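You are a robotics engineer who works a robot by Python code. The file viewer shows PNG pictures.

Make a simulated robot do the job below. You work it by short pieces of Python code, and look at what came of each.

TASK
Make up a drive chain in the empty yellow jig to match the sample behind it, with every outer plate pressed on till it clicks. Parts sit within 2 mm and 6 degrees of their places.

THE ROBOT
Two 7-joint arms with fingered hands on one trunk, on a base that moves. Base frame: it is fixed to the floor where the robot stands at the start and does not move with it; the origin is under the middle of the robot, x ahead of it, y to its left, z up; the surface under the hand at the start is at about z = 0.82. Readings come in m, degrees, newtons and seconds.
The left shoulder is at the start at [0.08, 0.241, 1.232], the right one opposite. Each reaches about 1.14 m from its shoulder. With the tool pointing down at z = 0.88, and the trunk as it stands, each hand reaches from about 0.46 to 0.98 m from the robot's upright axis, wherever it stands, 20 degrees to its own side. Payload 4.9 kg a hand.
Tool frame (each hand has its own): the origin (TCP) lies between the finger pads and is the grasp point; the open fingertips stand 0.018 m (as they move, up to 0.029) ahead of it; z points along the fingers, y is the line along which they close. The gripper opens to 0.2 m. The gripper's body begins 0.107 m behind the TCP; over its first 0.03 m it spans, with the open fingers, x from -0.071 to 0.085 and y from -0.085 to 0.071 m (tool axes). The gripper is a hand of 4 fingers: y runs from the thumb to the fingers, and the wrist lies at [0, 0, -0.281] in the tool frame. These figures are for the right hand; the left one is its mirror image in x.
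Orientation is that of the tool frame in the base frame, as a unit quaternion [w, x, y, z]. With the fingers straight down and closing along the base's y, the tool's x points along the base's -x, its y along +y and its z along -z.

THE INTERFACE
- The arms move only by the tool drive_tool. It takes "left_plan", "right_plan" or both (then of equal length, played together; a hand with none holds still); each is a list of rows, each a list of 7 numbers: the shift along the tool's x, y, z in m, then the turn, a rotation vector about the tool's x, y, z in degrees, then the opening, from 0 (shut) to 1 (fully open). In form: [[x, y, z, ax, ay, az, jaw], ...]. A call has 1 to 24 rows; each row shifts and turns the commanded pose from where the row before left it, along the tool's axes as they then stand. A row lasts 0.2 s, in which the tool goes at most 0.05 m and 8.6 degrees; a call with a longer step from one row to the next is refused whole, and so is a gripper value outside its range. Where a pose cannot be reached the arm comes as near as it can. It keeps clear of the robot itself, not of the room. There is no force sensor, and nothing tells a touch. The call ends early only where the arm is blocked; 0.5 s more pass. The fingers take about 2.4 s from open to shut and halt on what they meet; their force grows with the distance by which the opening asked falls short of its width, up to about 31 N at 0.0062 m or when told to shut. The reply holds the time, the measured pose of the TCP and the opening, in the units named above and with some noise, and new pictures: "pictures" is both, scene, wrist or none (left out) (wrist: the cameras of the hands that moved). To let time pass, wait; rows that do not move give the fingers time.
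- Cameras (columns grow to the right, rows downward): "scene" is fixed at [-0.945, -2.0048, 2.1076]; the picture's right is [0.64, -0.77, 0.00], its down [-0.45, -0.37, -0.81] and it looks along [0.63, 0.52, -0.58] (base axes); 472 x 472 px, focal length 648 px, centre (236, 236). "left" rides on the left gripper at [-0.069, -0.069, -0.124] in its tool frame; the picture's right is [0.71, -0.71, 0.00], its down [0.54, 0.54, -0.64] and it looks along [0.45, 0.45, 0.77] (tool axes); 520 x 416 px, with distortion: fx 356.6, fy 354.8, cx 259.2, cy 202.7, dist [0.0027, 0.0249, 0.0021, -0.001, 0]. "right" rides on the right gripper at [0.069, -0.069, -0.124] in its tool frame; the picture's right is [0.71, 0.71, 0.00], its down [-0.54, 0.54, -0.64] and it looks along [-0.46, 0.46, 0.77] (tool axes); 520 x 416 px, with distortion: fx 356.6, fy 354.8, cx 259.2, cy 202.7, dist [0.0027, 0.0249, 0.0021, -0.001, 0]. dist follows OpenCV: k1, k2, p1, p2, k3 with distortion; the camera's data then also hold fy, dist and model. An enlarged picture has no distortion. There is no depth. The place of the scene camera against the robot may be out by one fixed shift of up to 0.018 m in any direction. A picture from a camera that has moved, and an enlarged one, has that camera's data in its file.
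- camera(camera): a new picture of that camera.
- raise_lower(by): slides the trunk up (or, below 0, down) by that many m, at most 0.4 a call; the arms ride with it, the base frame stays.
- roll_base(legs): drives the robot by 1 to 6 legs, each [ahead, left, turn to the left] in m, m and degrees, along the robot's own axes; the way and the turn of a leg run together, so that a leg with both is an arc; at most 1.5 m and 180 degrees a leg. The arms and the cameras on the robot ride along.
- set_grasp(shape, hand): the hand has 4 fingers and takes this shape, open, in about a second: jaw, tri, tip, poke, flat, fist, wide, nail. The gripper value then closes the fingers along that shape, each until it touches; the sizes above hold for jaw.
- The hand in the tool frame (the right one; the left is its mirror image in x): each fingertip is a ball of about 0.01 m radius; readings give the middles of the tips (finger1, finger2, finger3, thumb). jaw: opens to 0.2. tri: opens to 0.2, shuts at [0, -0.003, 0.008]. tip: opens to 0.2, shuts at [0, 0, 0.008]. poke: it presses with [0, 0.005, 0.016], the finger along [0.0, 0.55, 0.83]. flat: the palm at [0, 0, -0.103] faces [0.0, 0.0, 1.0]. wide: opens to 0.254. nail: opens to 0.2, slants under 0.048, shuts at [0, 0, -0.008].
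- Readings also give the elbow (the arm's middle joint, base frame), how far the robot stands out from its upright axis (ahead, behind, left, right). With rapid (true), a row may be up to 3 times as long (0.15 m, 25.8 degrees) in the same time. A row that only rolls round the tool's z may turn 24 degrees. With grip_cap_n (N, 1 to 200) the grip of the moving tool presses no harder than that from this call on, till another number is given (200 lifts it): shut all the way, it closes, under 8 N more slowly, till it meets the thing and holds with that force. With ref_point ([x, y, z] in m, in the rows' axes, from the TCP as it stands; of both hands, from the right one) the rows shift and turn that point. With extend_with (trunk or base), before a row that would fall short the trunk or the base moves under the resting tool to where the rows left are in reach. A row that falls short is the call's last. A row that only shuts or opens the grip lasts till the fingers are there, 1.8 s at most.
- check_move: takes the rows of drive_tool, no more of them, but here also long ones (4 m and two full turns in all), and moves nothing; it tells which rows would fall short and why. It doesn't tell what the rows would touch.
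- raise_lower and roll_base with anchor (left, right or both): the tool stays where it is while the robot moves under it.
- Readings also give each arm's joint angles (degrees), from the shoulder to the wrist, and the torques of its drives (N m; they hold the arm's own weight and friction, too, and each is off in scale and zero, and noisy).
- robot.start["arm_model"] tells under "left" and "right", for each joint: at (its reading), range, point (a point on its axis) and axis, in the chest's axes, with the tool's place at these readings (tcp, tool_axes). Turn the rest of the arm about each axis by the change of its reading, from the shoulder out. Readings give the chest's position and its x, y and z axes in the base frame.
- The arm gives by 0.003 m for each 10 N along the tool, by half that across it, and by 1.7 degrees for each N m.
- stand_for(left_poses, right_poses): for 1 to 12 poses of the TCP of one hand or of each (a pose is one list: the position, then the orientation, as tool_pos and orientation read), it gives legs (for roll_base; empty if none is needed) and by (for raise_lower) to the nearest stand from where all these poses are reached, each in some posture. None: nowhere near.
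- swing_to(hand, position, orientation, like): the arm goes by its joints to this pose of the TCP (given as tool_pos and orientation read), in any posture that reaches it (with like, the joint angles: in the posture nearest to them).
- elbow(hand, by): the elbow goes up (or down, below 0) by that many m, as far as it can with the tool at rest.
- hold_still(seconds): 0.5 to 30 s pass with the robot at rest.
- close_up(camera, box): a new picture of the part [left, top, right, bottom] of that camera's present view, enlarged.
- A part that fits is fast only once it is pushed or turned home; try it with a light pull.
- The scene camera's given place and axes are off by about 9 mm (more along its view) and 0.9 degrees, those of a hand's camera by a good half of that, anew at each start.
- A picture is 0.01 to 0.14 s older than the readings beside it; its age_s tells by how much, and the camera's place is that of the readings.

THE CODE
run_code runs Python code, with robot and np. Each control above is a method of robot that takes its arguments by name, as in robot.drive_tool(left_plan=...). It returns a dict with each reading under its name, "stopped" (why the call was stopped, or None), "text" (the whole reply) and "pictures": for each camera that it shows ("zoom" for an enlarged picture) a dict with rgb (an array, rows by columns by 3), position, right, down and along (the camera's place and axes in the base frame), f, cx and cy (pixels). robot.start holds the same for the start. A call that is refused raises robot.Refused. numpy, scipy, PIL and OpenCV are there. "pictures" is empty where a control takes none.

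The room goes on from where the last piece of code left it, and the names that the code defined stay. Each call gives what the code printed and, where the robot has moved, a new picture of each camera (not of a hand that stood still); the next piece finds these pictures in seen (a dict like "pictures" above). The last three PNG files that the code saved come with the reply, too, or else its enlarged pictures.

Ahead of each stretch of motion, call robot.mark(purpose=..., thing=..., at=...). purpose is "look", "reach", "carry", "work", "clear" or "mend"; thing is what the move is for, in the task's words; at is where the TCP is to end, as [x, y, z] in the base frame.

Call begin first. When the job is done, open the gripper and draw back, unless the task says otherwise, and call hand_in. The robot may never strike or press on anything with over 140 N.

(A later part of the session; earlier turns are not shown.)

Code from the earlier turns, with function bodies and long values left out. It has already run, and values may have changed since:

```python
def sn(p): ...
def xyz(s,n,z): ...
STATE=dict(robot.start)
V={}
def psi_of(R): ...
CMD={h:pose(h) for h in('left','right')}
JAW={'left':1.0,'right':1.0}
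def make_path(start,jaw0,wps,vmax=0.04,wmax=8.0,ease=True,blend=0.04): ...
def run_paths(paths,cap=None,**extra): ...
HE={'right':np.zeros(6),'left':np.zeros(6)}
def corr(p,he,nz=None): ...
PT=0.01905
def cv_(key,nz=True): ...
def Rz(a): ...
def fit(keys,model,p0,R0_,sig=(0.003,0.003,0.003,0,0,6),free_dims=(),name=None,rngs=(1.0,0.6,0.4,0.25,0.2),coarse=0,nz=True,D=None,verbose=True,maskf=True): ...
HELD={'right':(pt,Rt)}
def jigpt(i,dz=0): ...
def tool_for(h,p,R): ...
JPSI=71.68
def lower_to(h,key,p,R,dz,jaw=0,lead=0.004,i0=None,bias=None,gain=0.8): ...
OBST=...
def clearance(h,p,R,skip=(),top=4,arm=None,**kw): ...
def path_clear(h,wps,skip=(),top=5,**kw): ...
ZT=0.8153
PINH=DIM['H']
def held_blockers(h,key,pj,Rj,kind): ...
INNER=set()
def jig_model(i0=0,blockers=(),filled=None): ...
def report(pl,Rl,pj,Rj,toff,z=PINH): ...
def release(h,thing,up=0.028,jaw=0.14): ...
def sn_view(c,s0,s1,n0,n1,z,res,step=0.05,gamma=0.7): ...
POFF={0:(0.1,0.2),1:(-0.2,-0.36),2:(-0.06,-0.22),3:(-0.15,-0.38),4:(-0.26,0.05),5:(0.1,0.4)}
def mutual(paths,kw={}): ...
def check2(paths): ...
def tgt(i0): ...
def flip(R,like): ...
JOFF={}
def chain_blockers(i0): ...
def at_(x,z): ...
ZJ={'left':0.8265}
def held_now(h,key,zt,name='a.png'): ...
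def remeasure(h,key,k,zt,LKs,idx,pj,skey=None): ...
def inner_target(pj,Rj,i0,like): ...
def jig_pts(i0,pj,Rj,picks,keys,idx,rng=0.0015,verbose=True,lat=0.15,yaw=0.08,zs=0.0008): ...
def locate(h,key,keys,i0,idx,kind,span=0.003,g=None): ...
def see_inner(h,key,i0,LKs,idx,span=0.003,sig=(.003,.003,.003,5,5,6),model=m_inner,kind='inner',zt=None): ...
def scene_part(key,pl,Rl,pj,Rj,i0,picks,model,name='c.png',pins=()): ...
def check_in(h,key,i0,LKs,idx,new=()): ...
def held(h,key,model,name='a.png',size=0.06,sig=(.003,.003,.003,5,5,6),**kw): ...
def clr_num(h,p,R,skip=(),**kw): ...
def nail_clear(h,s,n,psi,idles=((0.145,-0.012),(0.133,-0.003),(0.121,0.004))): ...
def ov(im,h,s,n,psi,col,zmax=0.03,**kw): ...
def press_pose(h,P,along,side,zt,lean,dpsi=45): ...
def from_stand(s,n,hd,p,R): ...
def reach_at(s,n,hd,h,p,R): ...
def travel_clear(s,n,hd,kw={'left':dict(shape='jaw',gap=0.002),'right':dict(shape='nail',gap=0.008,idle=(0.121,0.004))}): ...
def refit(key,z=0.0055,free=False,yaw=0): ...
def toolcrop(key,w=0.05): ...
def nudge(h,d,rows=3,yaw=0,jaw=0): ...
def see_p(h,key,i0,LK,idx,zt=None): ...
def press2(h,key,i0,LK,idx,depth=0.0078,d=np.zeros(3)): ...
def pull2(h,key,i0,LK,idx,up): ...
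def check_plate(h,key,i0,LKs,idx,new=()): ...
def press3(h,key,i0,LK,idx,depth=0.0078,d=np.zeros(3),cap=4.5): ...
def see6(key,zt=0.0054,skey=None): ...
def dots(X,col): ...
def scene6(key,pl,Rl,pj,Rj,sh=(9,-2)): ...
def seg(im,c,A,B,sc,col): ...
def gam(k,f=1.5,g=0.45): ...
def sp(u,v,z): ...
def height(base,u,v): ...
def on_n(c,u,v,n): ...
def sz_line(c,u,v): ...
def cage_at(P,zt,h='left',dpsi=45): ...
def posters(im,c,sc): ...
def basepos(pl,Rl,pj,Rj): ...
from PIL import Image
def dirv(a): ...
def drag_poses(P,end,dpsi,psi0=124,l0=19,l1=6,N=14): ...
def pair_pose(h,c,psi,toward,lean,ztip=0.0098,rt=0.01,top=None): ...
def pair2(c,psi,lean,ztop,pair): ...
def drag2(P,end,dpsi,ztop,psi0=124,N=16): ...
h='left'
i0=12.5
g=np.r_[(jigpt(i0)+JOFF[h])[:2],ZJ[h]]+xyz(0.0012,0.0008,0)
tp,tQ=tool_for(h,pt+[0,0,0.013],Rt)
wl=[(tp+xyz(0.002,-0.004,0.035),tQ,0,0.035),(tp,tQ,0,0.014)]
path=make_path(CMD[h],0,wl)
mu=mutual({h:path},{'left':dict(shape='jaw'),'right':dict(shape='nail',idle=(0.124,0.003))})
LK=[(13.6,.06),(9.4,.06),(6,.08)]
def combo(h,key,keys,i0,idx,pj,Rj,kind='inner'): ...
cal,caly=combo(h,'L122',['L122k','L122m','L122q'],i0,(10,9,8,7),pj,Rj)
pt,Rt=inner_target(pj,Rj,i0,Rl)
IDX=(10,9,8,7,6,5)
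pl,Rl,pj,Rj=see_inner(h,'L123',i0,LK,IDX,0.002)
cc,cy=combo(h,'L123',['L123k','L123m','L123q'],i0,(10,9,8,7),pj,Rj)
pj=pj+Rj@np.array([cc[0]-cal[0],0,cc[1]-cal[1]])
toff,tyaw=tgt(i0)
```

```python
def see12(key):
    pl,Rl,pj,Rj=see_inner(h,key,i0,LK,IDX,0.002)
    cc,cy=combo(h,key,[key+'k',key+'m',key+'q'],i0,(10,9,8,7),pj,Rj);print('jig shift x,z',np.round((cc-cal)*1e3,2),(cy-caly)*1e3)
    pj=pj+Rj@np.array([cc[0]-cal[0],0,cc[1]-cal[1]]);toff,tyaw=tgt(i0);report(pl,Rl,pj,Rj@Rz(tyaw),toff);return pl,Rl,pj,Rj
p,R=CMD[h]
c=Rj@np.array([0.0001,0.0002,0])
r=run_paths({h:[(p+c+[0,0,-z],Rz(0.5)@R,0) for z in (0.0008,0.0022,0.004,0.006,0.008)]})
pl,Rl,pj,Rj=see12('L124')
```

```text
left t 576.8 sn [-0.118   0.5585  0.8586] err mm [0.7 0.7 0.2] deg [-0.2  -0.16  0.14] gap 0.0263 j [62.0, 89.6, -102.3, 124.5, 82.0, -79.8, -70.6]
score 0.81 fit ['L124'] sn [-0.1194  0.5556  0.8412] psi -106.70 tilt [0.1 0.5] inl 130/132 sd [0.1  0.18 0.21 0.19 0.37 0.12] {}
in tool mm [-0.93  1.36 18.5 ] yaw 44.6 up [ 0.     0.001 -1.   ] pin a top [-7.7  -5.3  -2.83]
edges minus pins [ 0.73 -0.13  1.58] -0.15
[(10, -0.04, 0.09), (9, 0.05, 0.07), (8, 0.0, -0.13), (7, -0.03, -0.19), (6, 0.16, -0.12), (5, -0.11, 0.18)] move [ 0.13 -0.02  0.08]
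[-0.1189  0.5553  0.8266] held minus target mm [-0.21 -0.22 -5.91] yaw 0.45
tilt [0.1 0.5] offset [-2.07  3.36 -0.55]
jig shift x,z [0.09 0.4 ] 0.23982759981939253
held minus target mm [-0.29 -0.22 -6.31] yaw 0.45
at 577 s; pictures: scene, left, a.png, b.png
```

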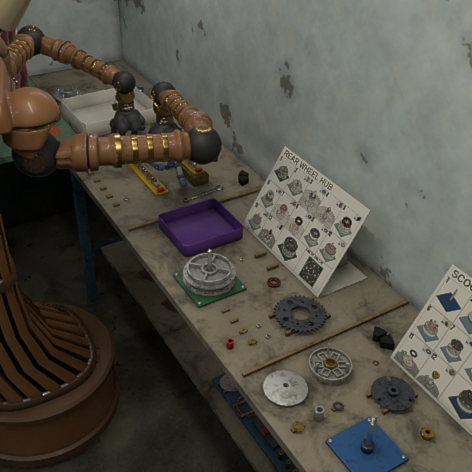

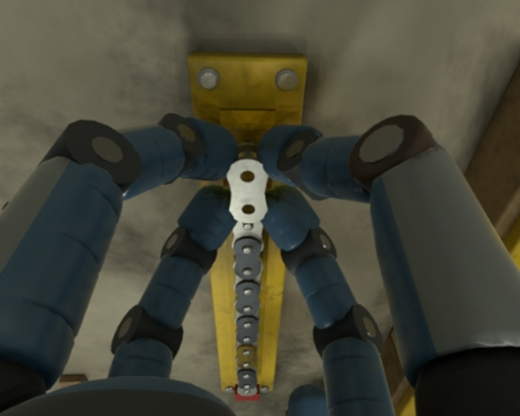

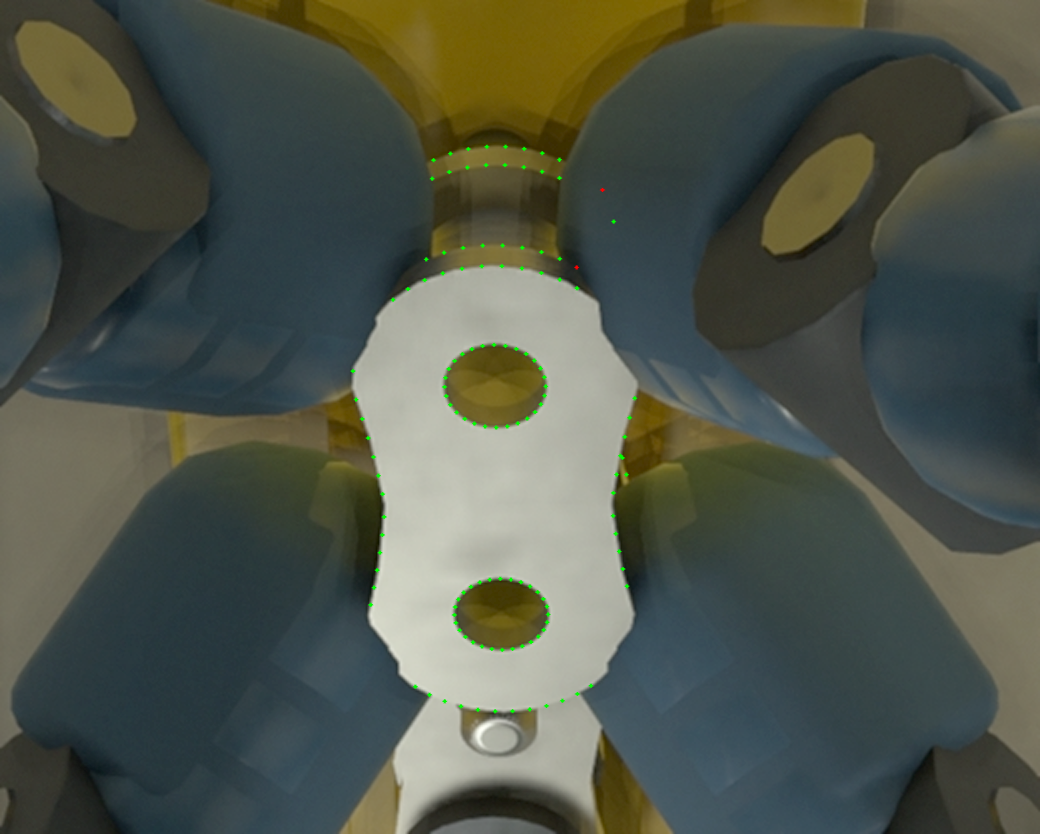

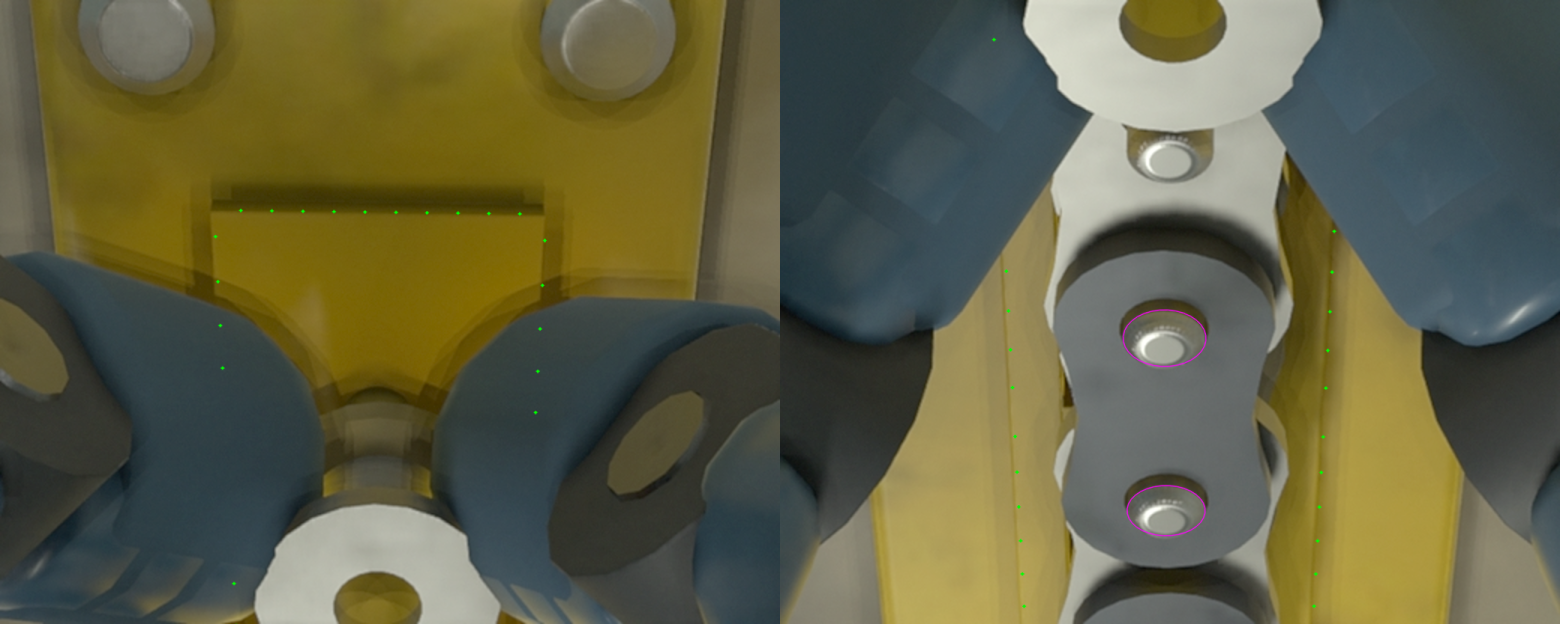

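```python
p,R=CMD[h]
c=Rj@np.array([0.0001,0.0001,0])
r=run_paths({h:[(p+c+[0,0,-z],R,0) for z in (0.002,0.0045,0.0068)]})
r=release(h,'inner link',up=0.028,jaw=0.19)
INNER.add(6)
pj,Rj,of=check_in(h,'L125',12.5,[(13.6,.06),(9.4,.06),(6,.08)],(13,10,9,8,7,6,5),(9,10,11,12))
```

```text
left t 577.9 sn [-0.1188  0.5584  0.8503] err mm [ 0.5 -0.3 -1.3] deg [-0.04 -0.12  0.04] gap 0.0253 j [62.0, 89.0, -103.1, 124.4, 81.0, -79.5, -70.5]
left t 580.0 sn [-0.119   0.5583  0.879 ] err mm [ 0.3 -0.4 -0.6] deg [-0.04 -0.12  0.04] gap 0.0384 j [62.2, 91.3, -100.3, 125.3, 84.3, -80.6, -70.5]
edges minus pins [0.37 0.12 0.79] -0.00
[(13, -0.0, -0.02), (10, -0.31, -0.03), (9, 0.22, 0.21), (8, 0.18, 0.08), (7, -0.11, -0.26), (6, 0.04, -0.2), (5, -0.07, 0.08)] move [-0.18 -0.03 -0.17]
score 0.80 fit ['L125'] sn [-0.1186  0.5554  0.829 ] psi 73.13 tilt [-0.6 -0.1] inl 148/159 sd [0.07 0.13 0.2  0.19 0.27 0.13] {}
seat [-0.78 -0.35  2.29] yaw 1.2
L125 {9: (0.35, 0.31), 10: (0.03, 0.14), 11: (-0.7, -0.37), 12: (-0.59, -0.42)}
at 580 s; pictures: scene, left, b.png, a.png
```

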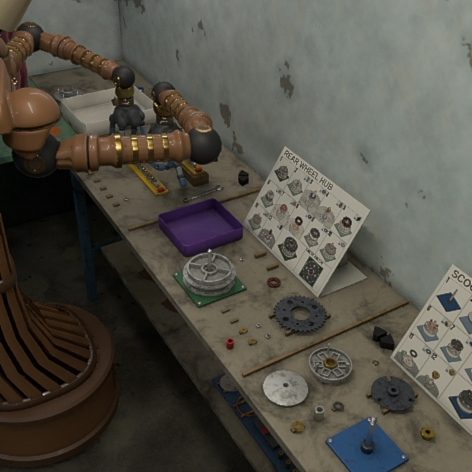

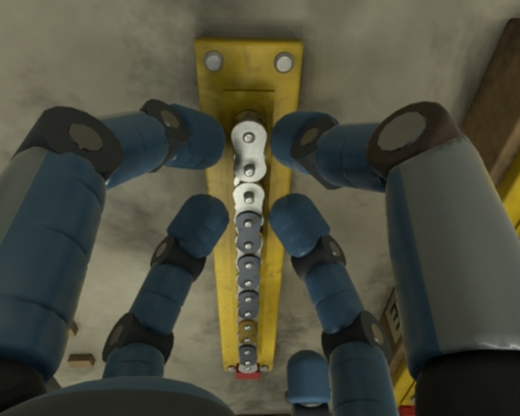

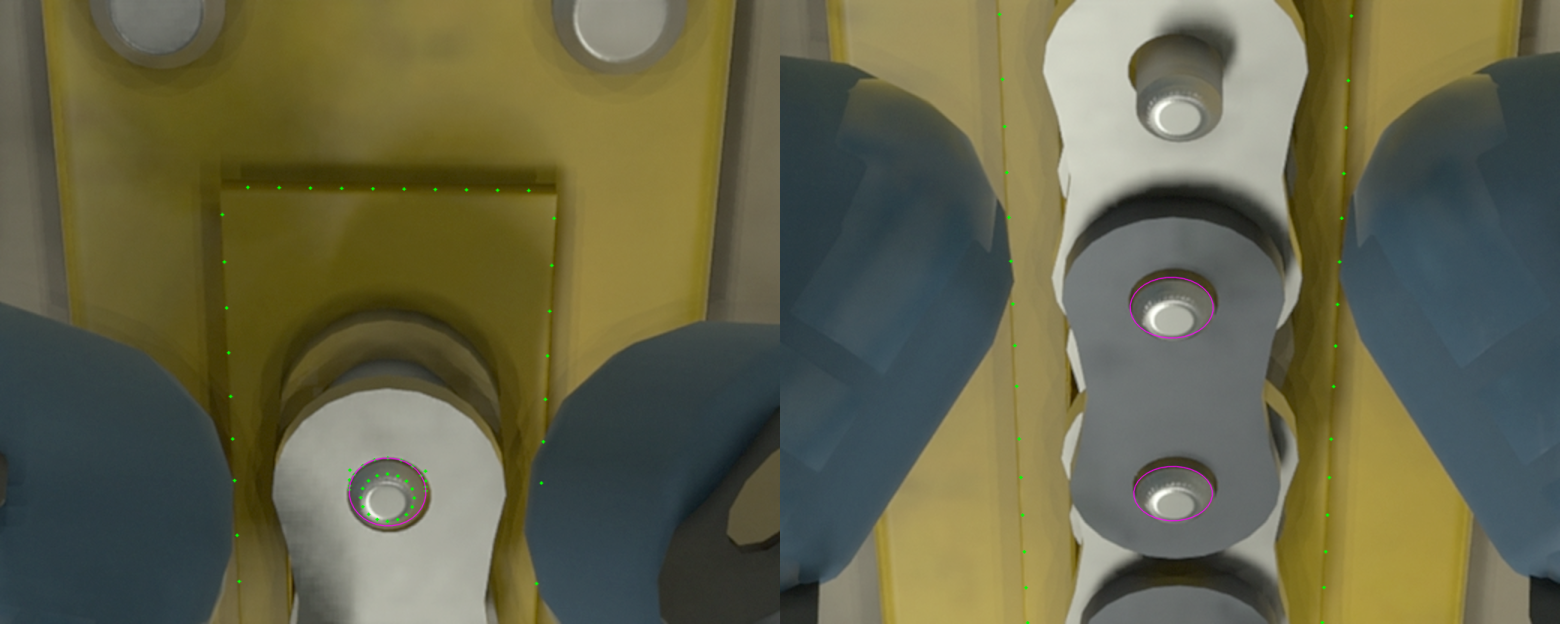

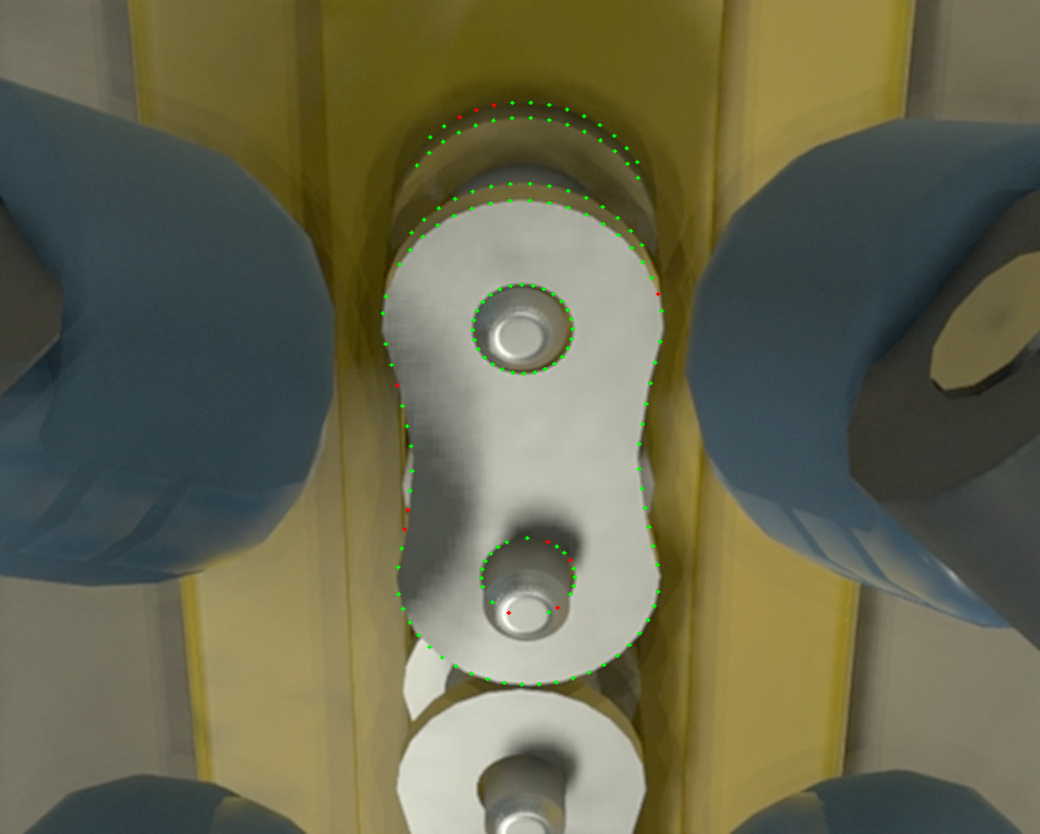

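```python
POFF.update({7:np.array([-.2,.2]),8:np.array([0,.05]),9:np.array([.25,.27]),10:np.array([.1,.16]),11:np.array([-.68,-.37]),12:np.array([-.61,-.42])})
h='right';i0=11.5
g=np.r_[(jigpt(i0)+JOFF[h])[:2],ZJ[h]]
toff,tyaw=tgt(i0);print(sn(g),toff,tyaw)
Rj0=Rz(JPSI)
pt=g+Rj0@toff+[0,0,PINH];Rt=flip(Rj0@Rz(tyaw),Rz(252))
HELD[h]=(np.array([-0.0003,0.0001,0.0056]),np.diag([1.,-1,-1]))
tp,tQ=tool_for(h,pt+[0,0,0.0155],Rt);tp=tp+xyz(0.002,0,0);print(sn(tp),psi_of(tQ))
wr=[(xyz(-0.22,0.57,0.895),tQ,0,0.016),(tp+[0,0,0.012],tQ,0,0.014),(tp,tQ,0,0.006)]
pl_,Rl_=CMD['left']
wl=[(pl_+[0,0,0.03],Rl_,0.19,0.025),(xyz(0.07,0.53,1.03),Rl_,0.3,0.035)]
paths={'left':make_path(CMD['left'],JAW['left'],wl),'right':make_path(CMD[h],0,wr,wmax=4)}
mu=mutual(paths,{'left':dict(shape='jaw'),'right':dict(shape='nail',idle=(0.124,0.003))})
print(len(paths['left']),len(paths['right']),mu)
ck=check2(paths);print(ck)
print(path_clear('left',wl,shape='jaw'));print(path_clear('right',wr,shape='nail',idle=(0.121,0.004)))
assert mu>0.03 and ck.startswith('every')
robot.mark(purpose='carry',thing='last outer plate',at=list(tp))
r=run_paths(paths)
print(sn(np.array(STATE['left_elbow'])))
LK=[(9.6,.06),(13.6,.06),(7,.08)];IDX=(11,10,9,8,7,6)
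pl,Rl,pj,Rj=see_p(h,'R128',i0,LK,IDX,zt=0.0056)
```

```text
[-0.13797259  0.55868551  0.8263    ] [-0.000645 -0.000395  0.      ] -0.15038262339391684
[-0.13691788  0.55917966  0.86871136] -108.47038262339392
10 19 0.048730935170874
every row is in reach
left fingertips at the last pose, as now bent (base frame): [[0.512, -0.076, 1.022], [0.499, -0.114, 1.022], [0.539, -0.126, 1.022], [0.55, -0.087, 1.022]]
right fingertips at the last pose, as now bent (base frame): [[0.447, -0.423, 0.868], [0.473, -0.299, 0.877], [0.525, -0.189, 0.866], [0.499, -0.308, 0.877]]
10 rows; jig pins 19 jig 35 rubber0 69 sample 88 sample chain 92
19 rows; jig pins 3 rubber0 10 jig 22 sample chain 59 sample 60
left t 584.1 sn [0.0702 0.5304 1.0282] err mm [ 0.5  0.  -1.8] deg [-0.04 -0.12  0.04] gap 0.0605 j [84.7, 99.9, -84.7, 121.1, 100.6, -88.9, -97.1]
right t 584.1 sn [-0.1342  0.5585  0.8711] err mm [0.2 2.8 2.4] deg [ 0.23 -0.12  0.24] gap 0.0066 j [-5.4, 85.0, -93.8, 86.1, 84.8, -85.5, -88.0]
[0.2801556  0.16438412 1.3086    ]
score 0.82 fit ['R128'] sn [-0.1352  0.5595  0.8634] psi -108.15 tilt [ 0.5 -2.8] inl 89/96 sd [0.21 0.4  0.55 0.54 0.56 0.41] {}
in tool mm [-0.25 -0.28  6.25] yaw -0.2 up [-0.01  -0.051 -0.999] pin a top [ -9.98  -1.34 -14.94]
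fit ['R128'] sn [-0.1356  0.5599  0.864 ] psi -107.78 tilt [ 1.  -2.5] inl 89/95 sd [0.03 0.03 0.2  0.56 0.25] {}
[ 0.12 -0.66  5.6 ]
edges minus pins [ 0.01 -0.24 -0.13] -0.07
[(11, 0.01, 0.06), (10, -0.14, 0.06), (9, -0.12, -0.08), (8, 0.17, -0.07), (7, 0.44, 0.19)] move [-0.08  0.03  0.32]
[-0.1382  0.5599  0.8262] held minus target mm [ 3.24  0.48 16.5 ] yaw 0.55
tilt [ 1.  -2.5] offset [-0.15 -0.41 -0.6 ]
at 584 s; pictures: scene, right, left, a.png, b.png
```

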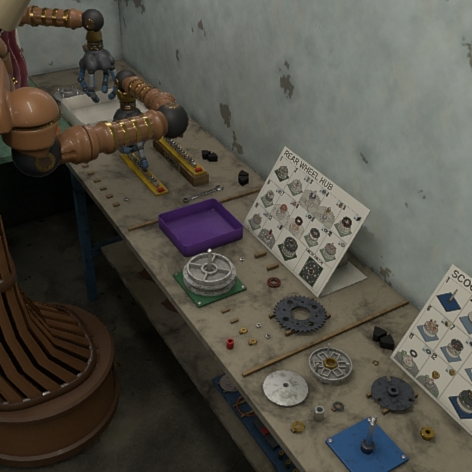

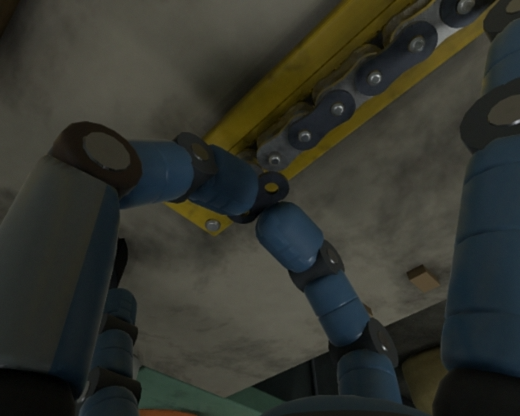

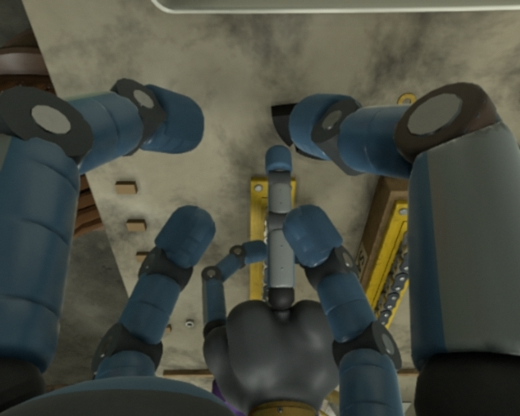

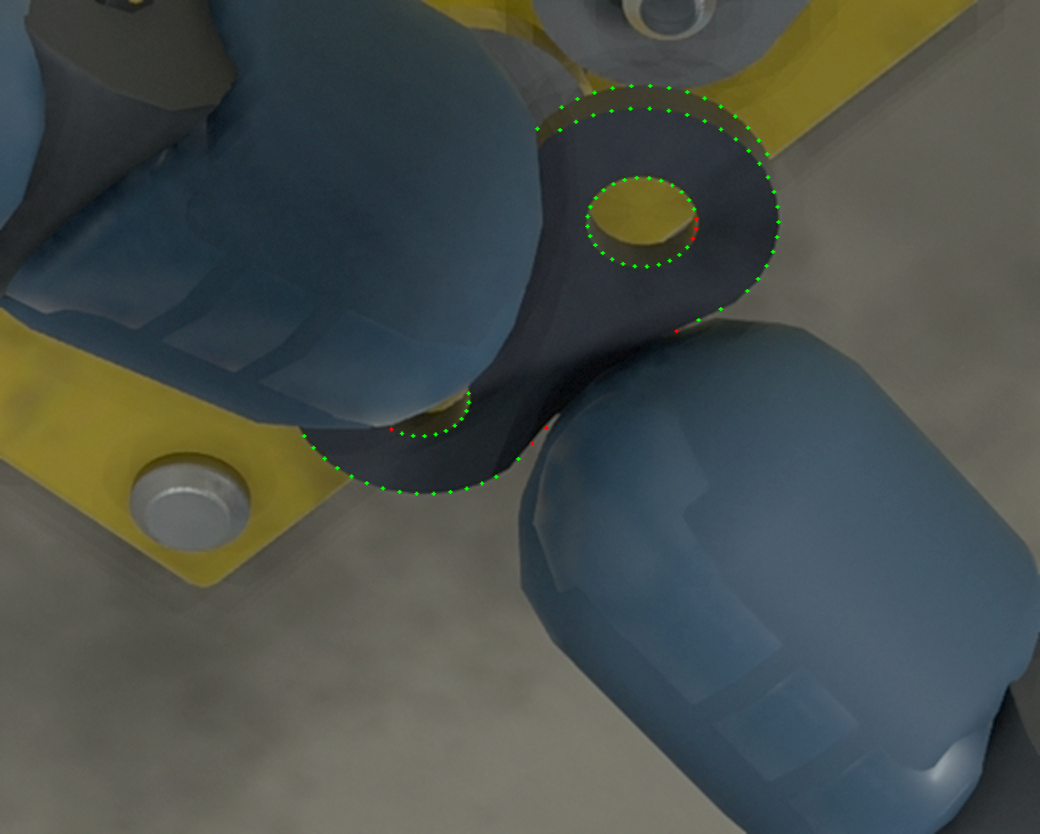

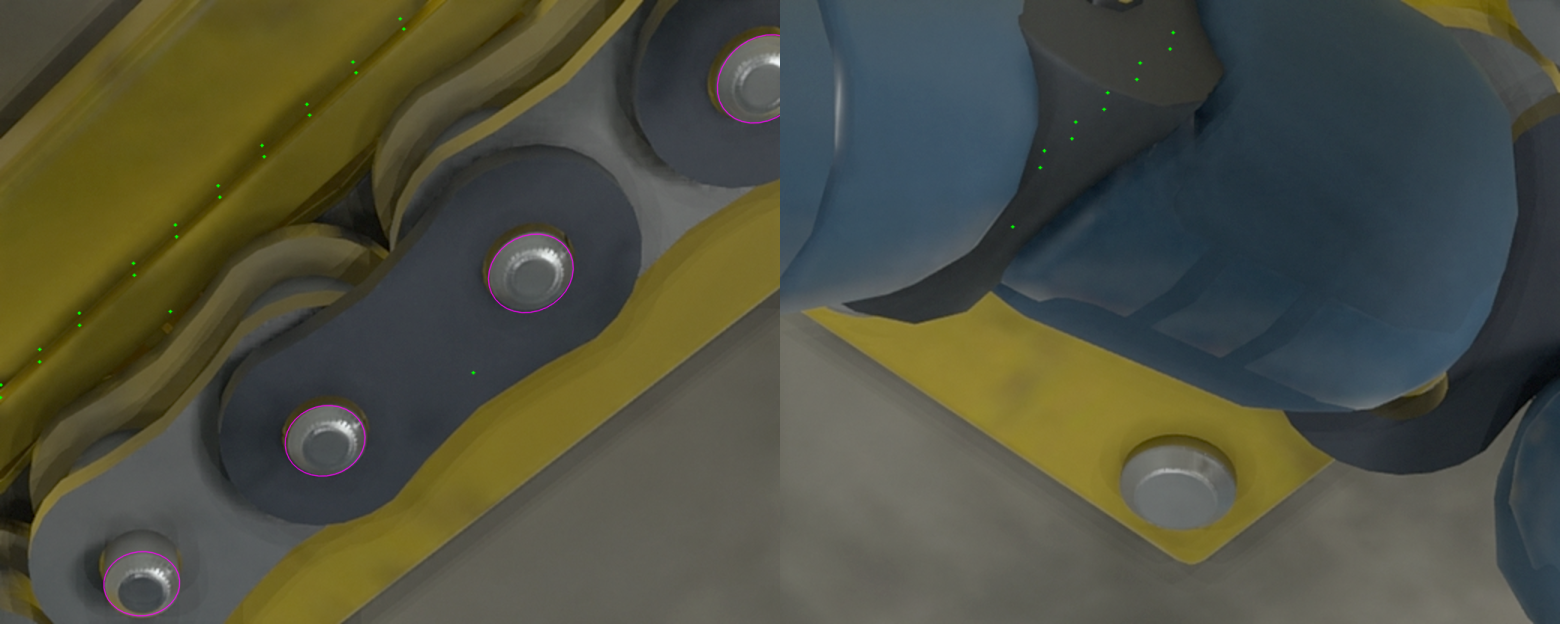

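```python
p,R=CMD[h]
fin=p+xyz(-0.003,0,-0.0205)
for idle in ((0.136,-0.005),(0.124,0.003)): print(clearance(h,fin,R,shape='nail',gap=0.008,idle=idle,top=5))
c=robot.camera(camera='left')['pictures']['left'];c['state']=dict(STATE);V['L126_n']=c
a=sn_view(corr(c,HE['left']),-0.08,0.10,0.48,0.66,ZT+0.02,0.0003,step=0.02)
b_=sn_view(corr(V['L110_n' if False else 'L121_n'],HE['left']),-0.08,0.10,0.48,0.66,ZT+0.02,0.0003,step=0.02)
S_,N_=np.meshgrid(np.arange(0.10,-0.08,-0.0003),np.arange(0.66,0.48,-0.0003))
d=OBST['rubber0'](np.c_[S_.ravel(),N_.ravel(),np.full(S_.size,ZT+0.01)]).reshape(S_.shape)
m=(np.abs(d-0.0005)<0.0003)[:a.shape[0],:a.shape[1]];a[:m.shape[0],:m.shape[1]][m]=(255,0,255)
Image.fromarray(np.hstack([a,b_])).save('a.png')
print([round(float(OBST['rubber0'](np.array([[0.02,0.58,ZT+z]]))[0]),4) for z in (0.02,0.03,0.04,0.05)])
```

```text
jig pins -9 rubber0 -2 jig 10 table 23 sample 54
jig pins -17 rubber0 -10 jig 2 table 15 sample 54
[-0.0047, 0.0053, 0.0153, 0.0253]
at 584 s; pictures: a.png
```

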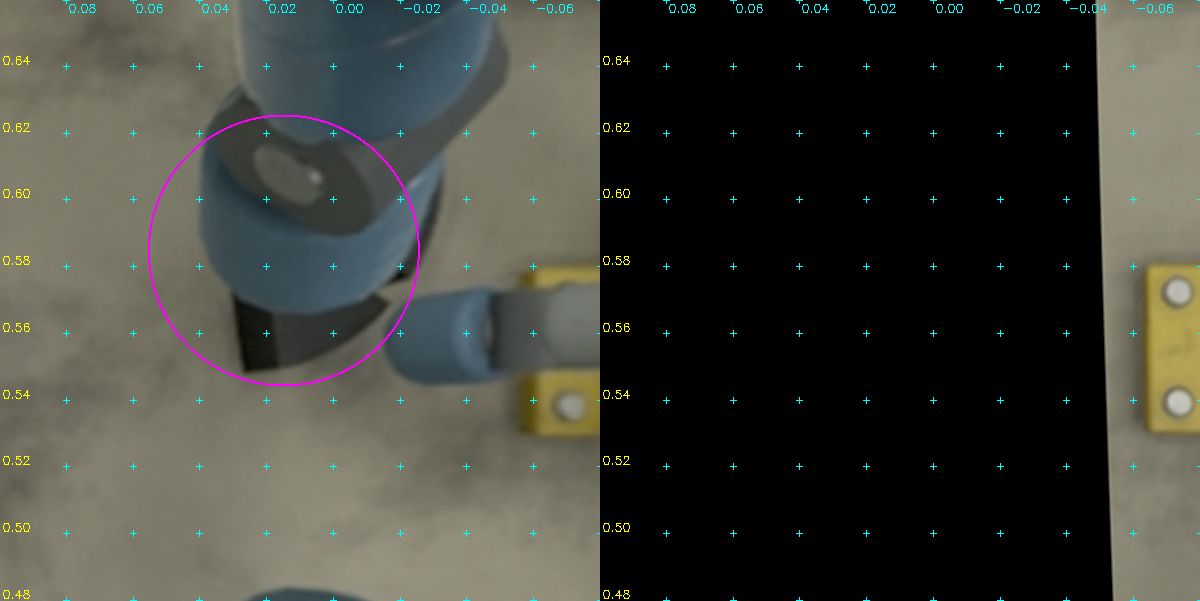

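```python
p,R=CMD[h]
d=Rj@np.array([-0.0036,-0.0004,0])
r=run_paths({h:[(p+d*k+[0,0,-0.003*k],Rz(-0.4*k)@R,0) for k in (0.4,0.8,1,1)]},cap=2)
print(r['right_fingertips'])
LK=[(9.6,.06),(7.2,.06),(13.6,.06)]
pl,Rl,pj,Rj=see_p(h,'R129',i0,LK,IDX,zt=0.0058)
```

```text
right t 585.3 sn [-0.138   0.5578  0.8662] err mm [-0.9  3.   0.5] deg [ 0.13 -0.19  0.07] gap 0.0071 j [-5.0, 84.7, -93.9, 86.4, 84.6, -85.5, -87.5]
[[0.1345, 0.0, -0.0045], [-0.0001, 0.0154, -0.0067], [-0.1335, -0.0004, -0.004], [-0.0003, -0.0138, -0.0062]]
score 0.83 fit ['R129'] sn [-0.1381  0.5596  0.861 ] psi -108.68 tilt [0.4 0.7] inl 89/94 sd [0.21 0.39 0.54 0.51 0.49 0.4 ] {}
in tool mm [-0.29  0.24  6.15] yaw -0.1 up [-0.009  0.012 -1.   ] pin a top [-10.01   0.51 -15.08]
fit ['R129'] sn [-0.1383  0.5598  0.8613] psi -108.48 tilt [0.6 0.9] inl 89/95 sd [0.04 0.02 0.2  0.48 0.28] {}
[-0.09  0.03  5.8 ]
edges minus pins [ 0.2   0.13 -0.01] -0.20
[(10, 0.17, 0.21), (9, -0.12, -0.11), (8, -0.07, -0.12), (7, 0.06, 0.02)] move [ 0.09 -0.02 -0.6 ]
[-0.1373  0.5595  0.8251] held minus target mm [-0.32  0.07 14.85] yaw -0.11
tilt [0.6 0.9] offset [-0.33  0.29  0.95]
at 585 s; pictures: scene, right, a.png, b.png
```

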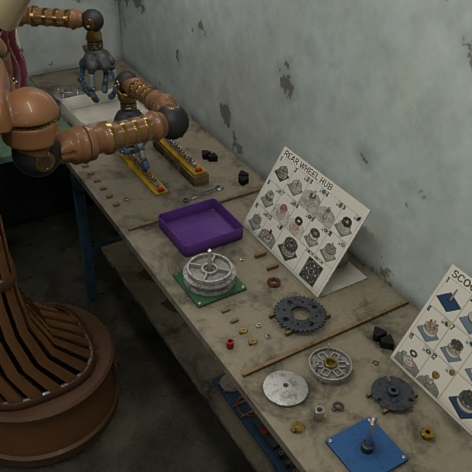

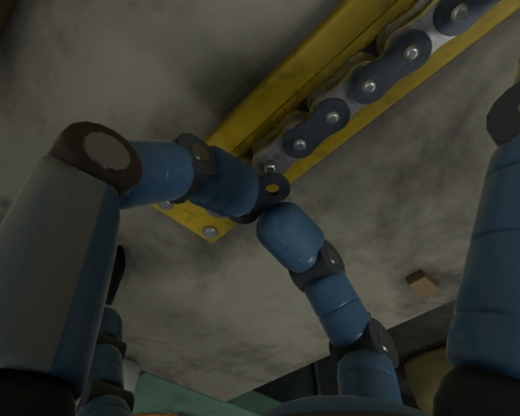

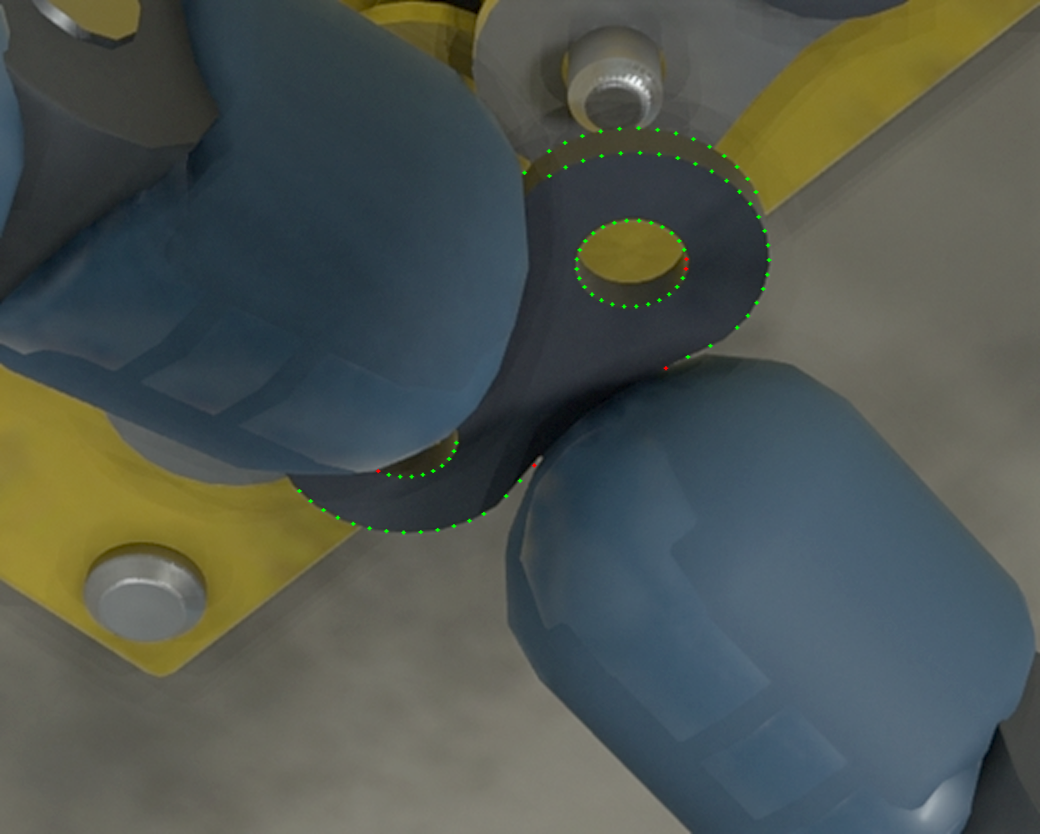

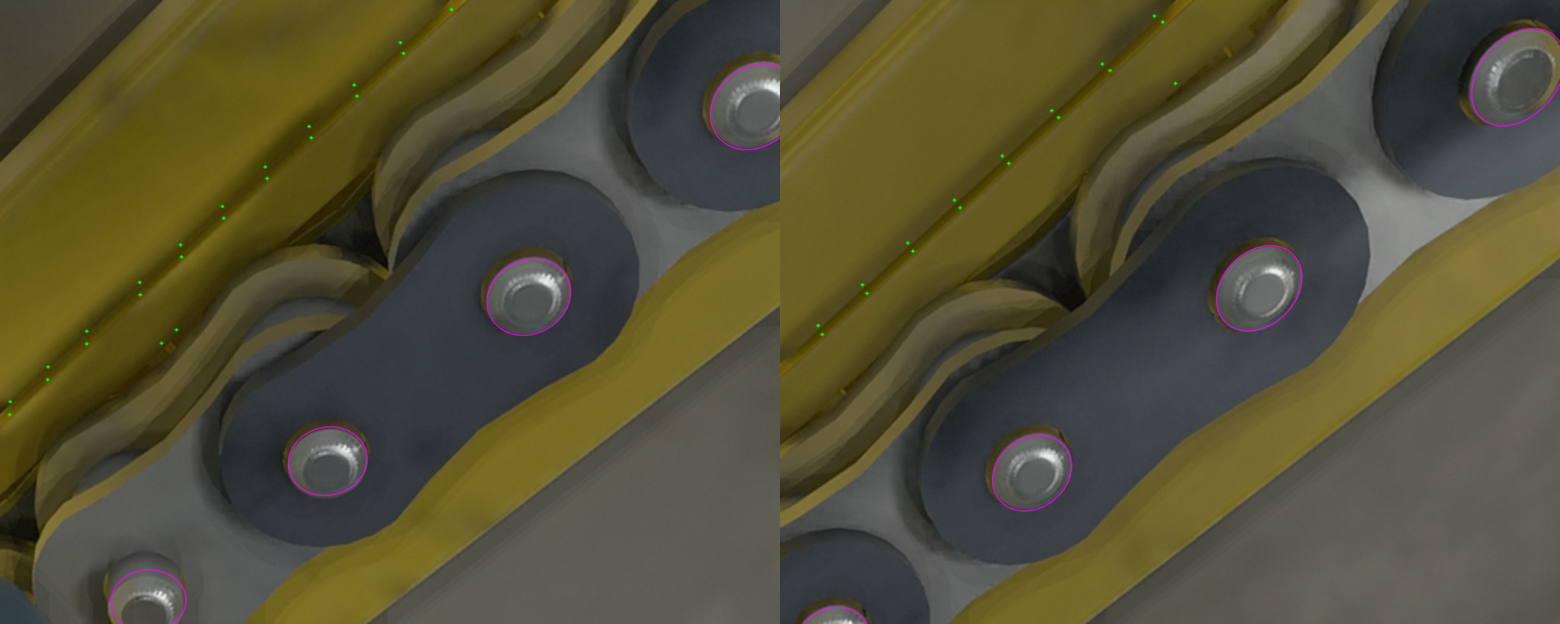

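```python
p,R=CMD[h]
d=Rj@np.array([0.0002,0.0,0])
r=run_paths({h:[(p+d*min(1,2*k)+[0,0,-0.0108*k],R,0) for k in (0.25,0.55,0.8,0.95,1)]})
print(r['right_fingertips'])
LK=[(9.6,.06),(13.2,.06),(7.2,.06)];IDX=(13,10,9,8,7,6)
pl,Rl,pj,Rj=see_p(h,'R130',i0,LK,IDX,zt=0.0058)
```

```text
right t 586.4 sn [-0.1386  0.5578  0.8568] err mm [-1.1  2.2  1.9] deg [ 0.16 -0.03  0.07] gap 0.0068 j [-5.1, 83.9, -94.4, 86.2, 83.9, -85.0, -87.7]
[[0.1406, 0.0004, -0.0087], [-0.0005, 0.0145, -0.0072], [-0.1358, -0.0006, -0.006], [-0.0003, -0.0138, -0.0062]]
score 0.83 fit ['R130'] sn [-0.1402  0.5589  0.8495] psi -108.82 tilt [ 0.3 -0.6] inl 94/102 sd [0.22 0.42 0.57 0.55 0.48 0.38] {}
in tool mm [-0.29  0.17  6.31] yaw 0.0 up [-0.007 -0.011 -1.   ] pin a top [ -9.96  -0.06 -14.93]
fit ['R130'] sn [-0.1405  0.5592  0.85  ] psi -108.56 tilt [ 0.7 -0.3] inl 95/102 sd [0.03 0.03 0.2  0.47 0.26] {}
[-0.   -0.14  5.8 ]
edges minus pins [-0.17 -0.23  0.41] -0.30
[(13, -0.01, 0.03), (10, 0.2, 0.16), (9, -0.05, -0.15), (8, -0.08, -0.2), (7, 0.07, 0.0)] move [-0.02  0.    0.09]
[-0.139   0.5589  0.8246] held minus target mm [-0.81  0.08  4.09] yaw -0.15
tilt [ 0.7 -0.3] offset [-0.92  0.1   0.99]
at 586 s; pictures: scene, right, a.png, b.png
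```

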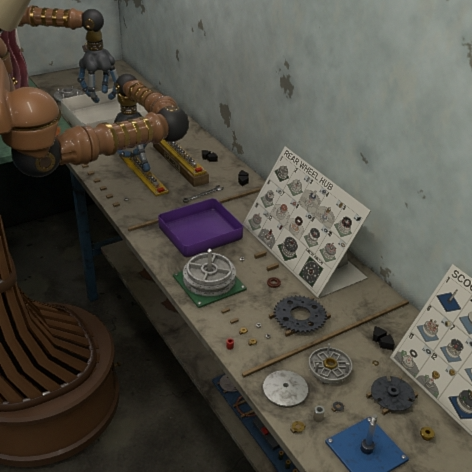

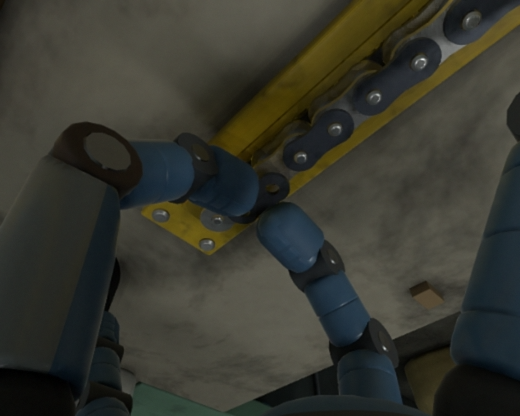

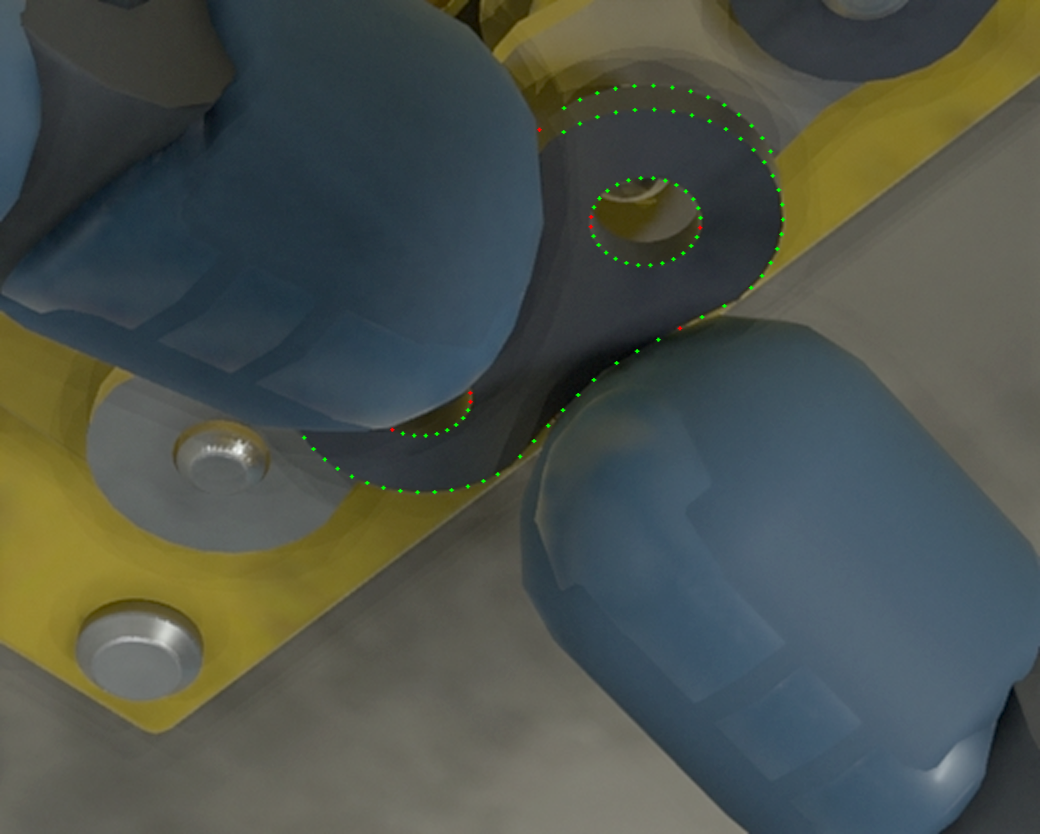

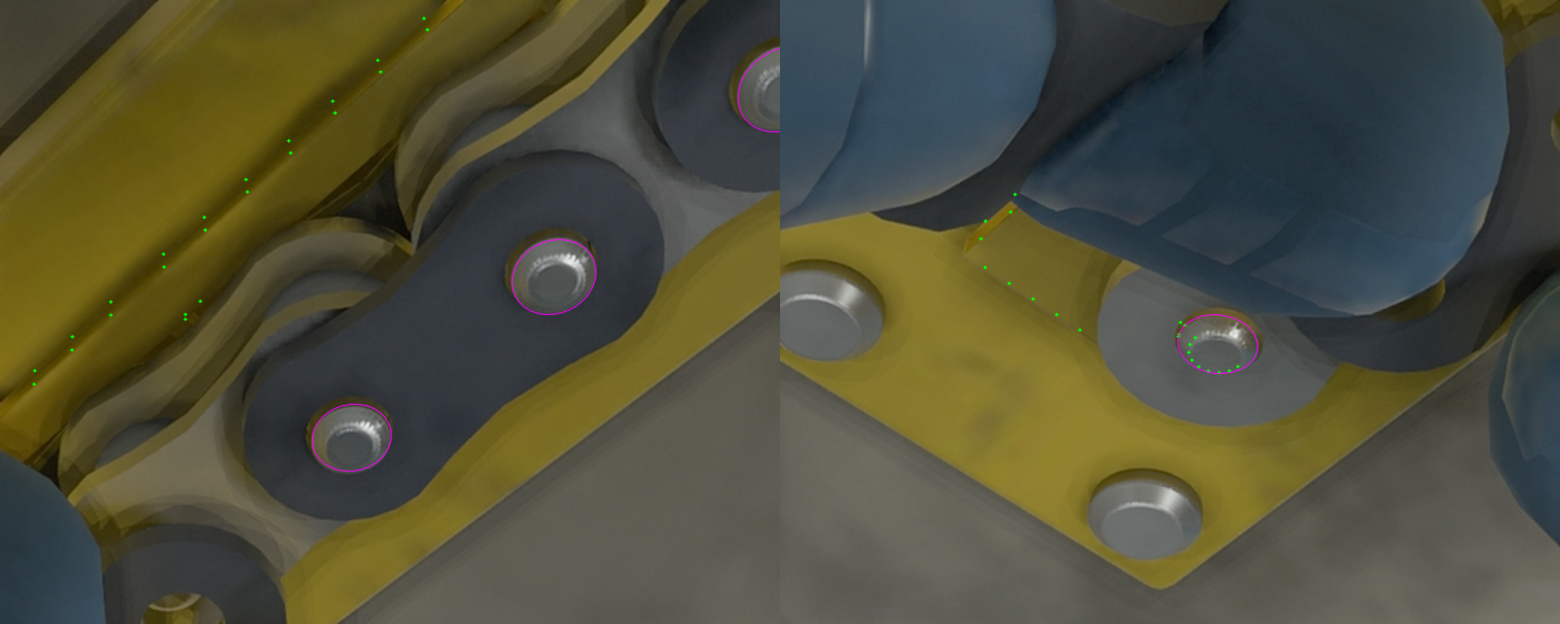

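```python
p,R=CMD[h]
d=Rj@np.array([0.0009,-0.00005,0])
r=run_paths({h:[(p+d+[0,0,-z],R,0) for z in (0.001,0.0023,0.0023)]})
print(r['right_fingertips'])
pl,Rl,pj,Rj=see_p(h,'R131',i0,LK,IDX,zt=0.0060)
```

```text
right t 587.1 sn [-0.1375  0.5567  0.854 ] err mm [-2.2  2.7  1.4] deg [ 0.13 -0.19  0.07] gap 0.0072 j [-5.2, 83.7, -94.5, 86.1, 83.7, -84.9, -87.6]
[[0.1406, 0.0004, -0.0087], [0.0002, 0.0149, -0.0076], [-0.1358, -0.0006, -0.006], [-0.0003, -0.0138, -0.0062]]
score 0.78 fit ['R131'] sn [-0.1391  0.5586  0.8475] psi -108.70 tilt [0.4 0.6] inl 94/101 sd [0.22 0.42 0.57 0.56 0.49 0.39] {}
in tool mm [-0.17  0.05  5.94] yaw -0.1 up [-0.011  0.01  -1.   ] pin a top [ -9.93   0.27 -15.27]
fit ['R131'] sn [-0.1391  0.5586  0.8474] psi -108.73 tilt [0.4 0.5] inl 93/101 sd [0.03 0.03 0.21 0.45 0.25] {}
[-0.21  0.09  6.  ]
edges minus pins [-0.17 -0.06  0.31] -0.25
[(13, -0.02, 0.06), (10, 0.15, 0.05), (9, -0.06, -0.23), (8, -0.05, -0.18), (7, 0.14, 0.05)] move [-0.02  0.03  0.01]
[-0.139   0.5591  0.8248] held minus target mm [0.53 0.89 1.29] yaw -0.46
tilt [0.4 0.5] offset [-0.69 -0.52  0.69]
at 587 s; pictures: scene, a.png, b.png
```

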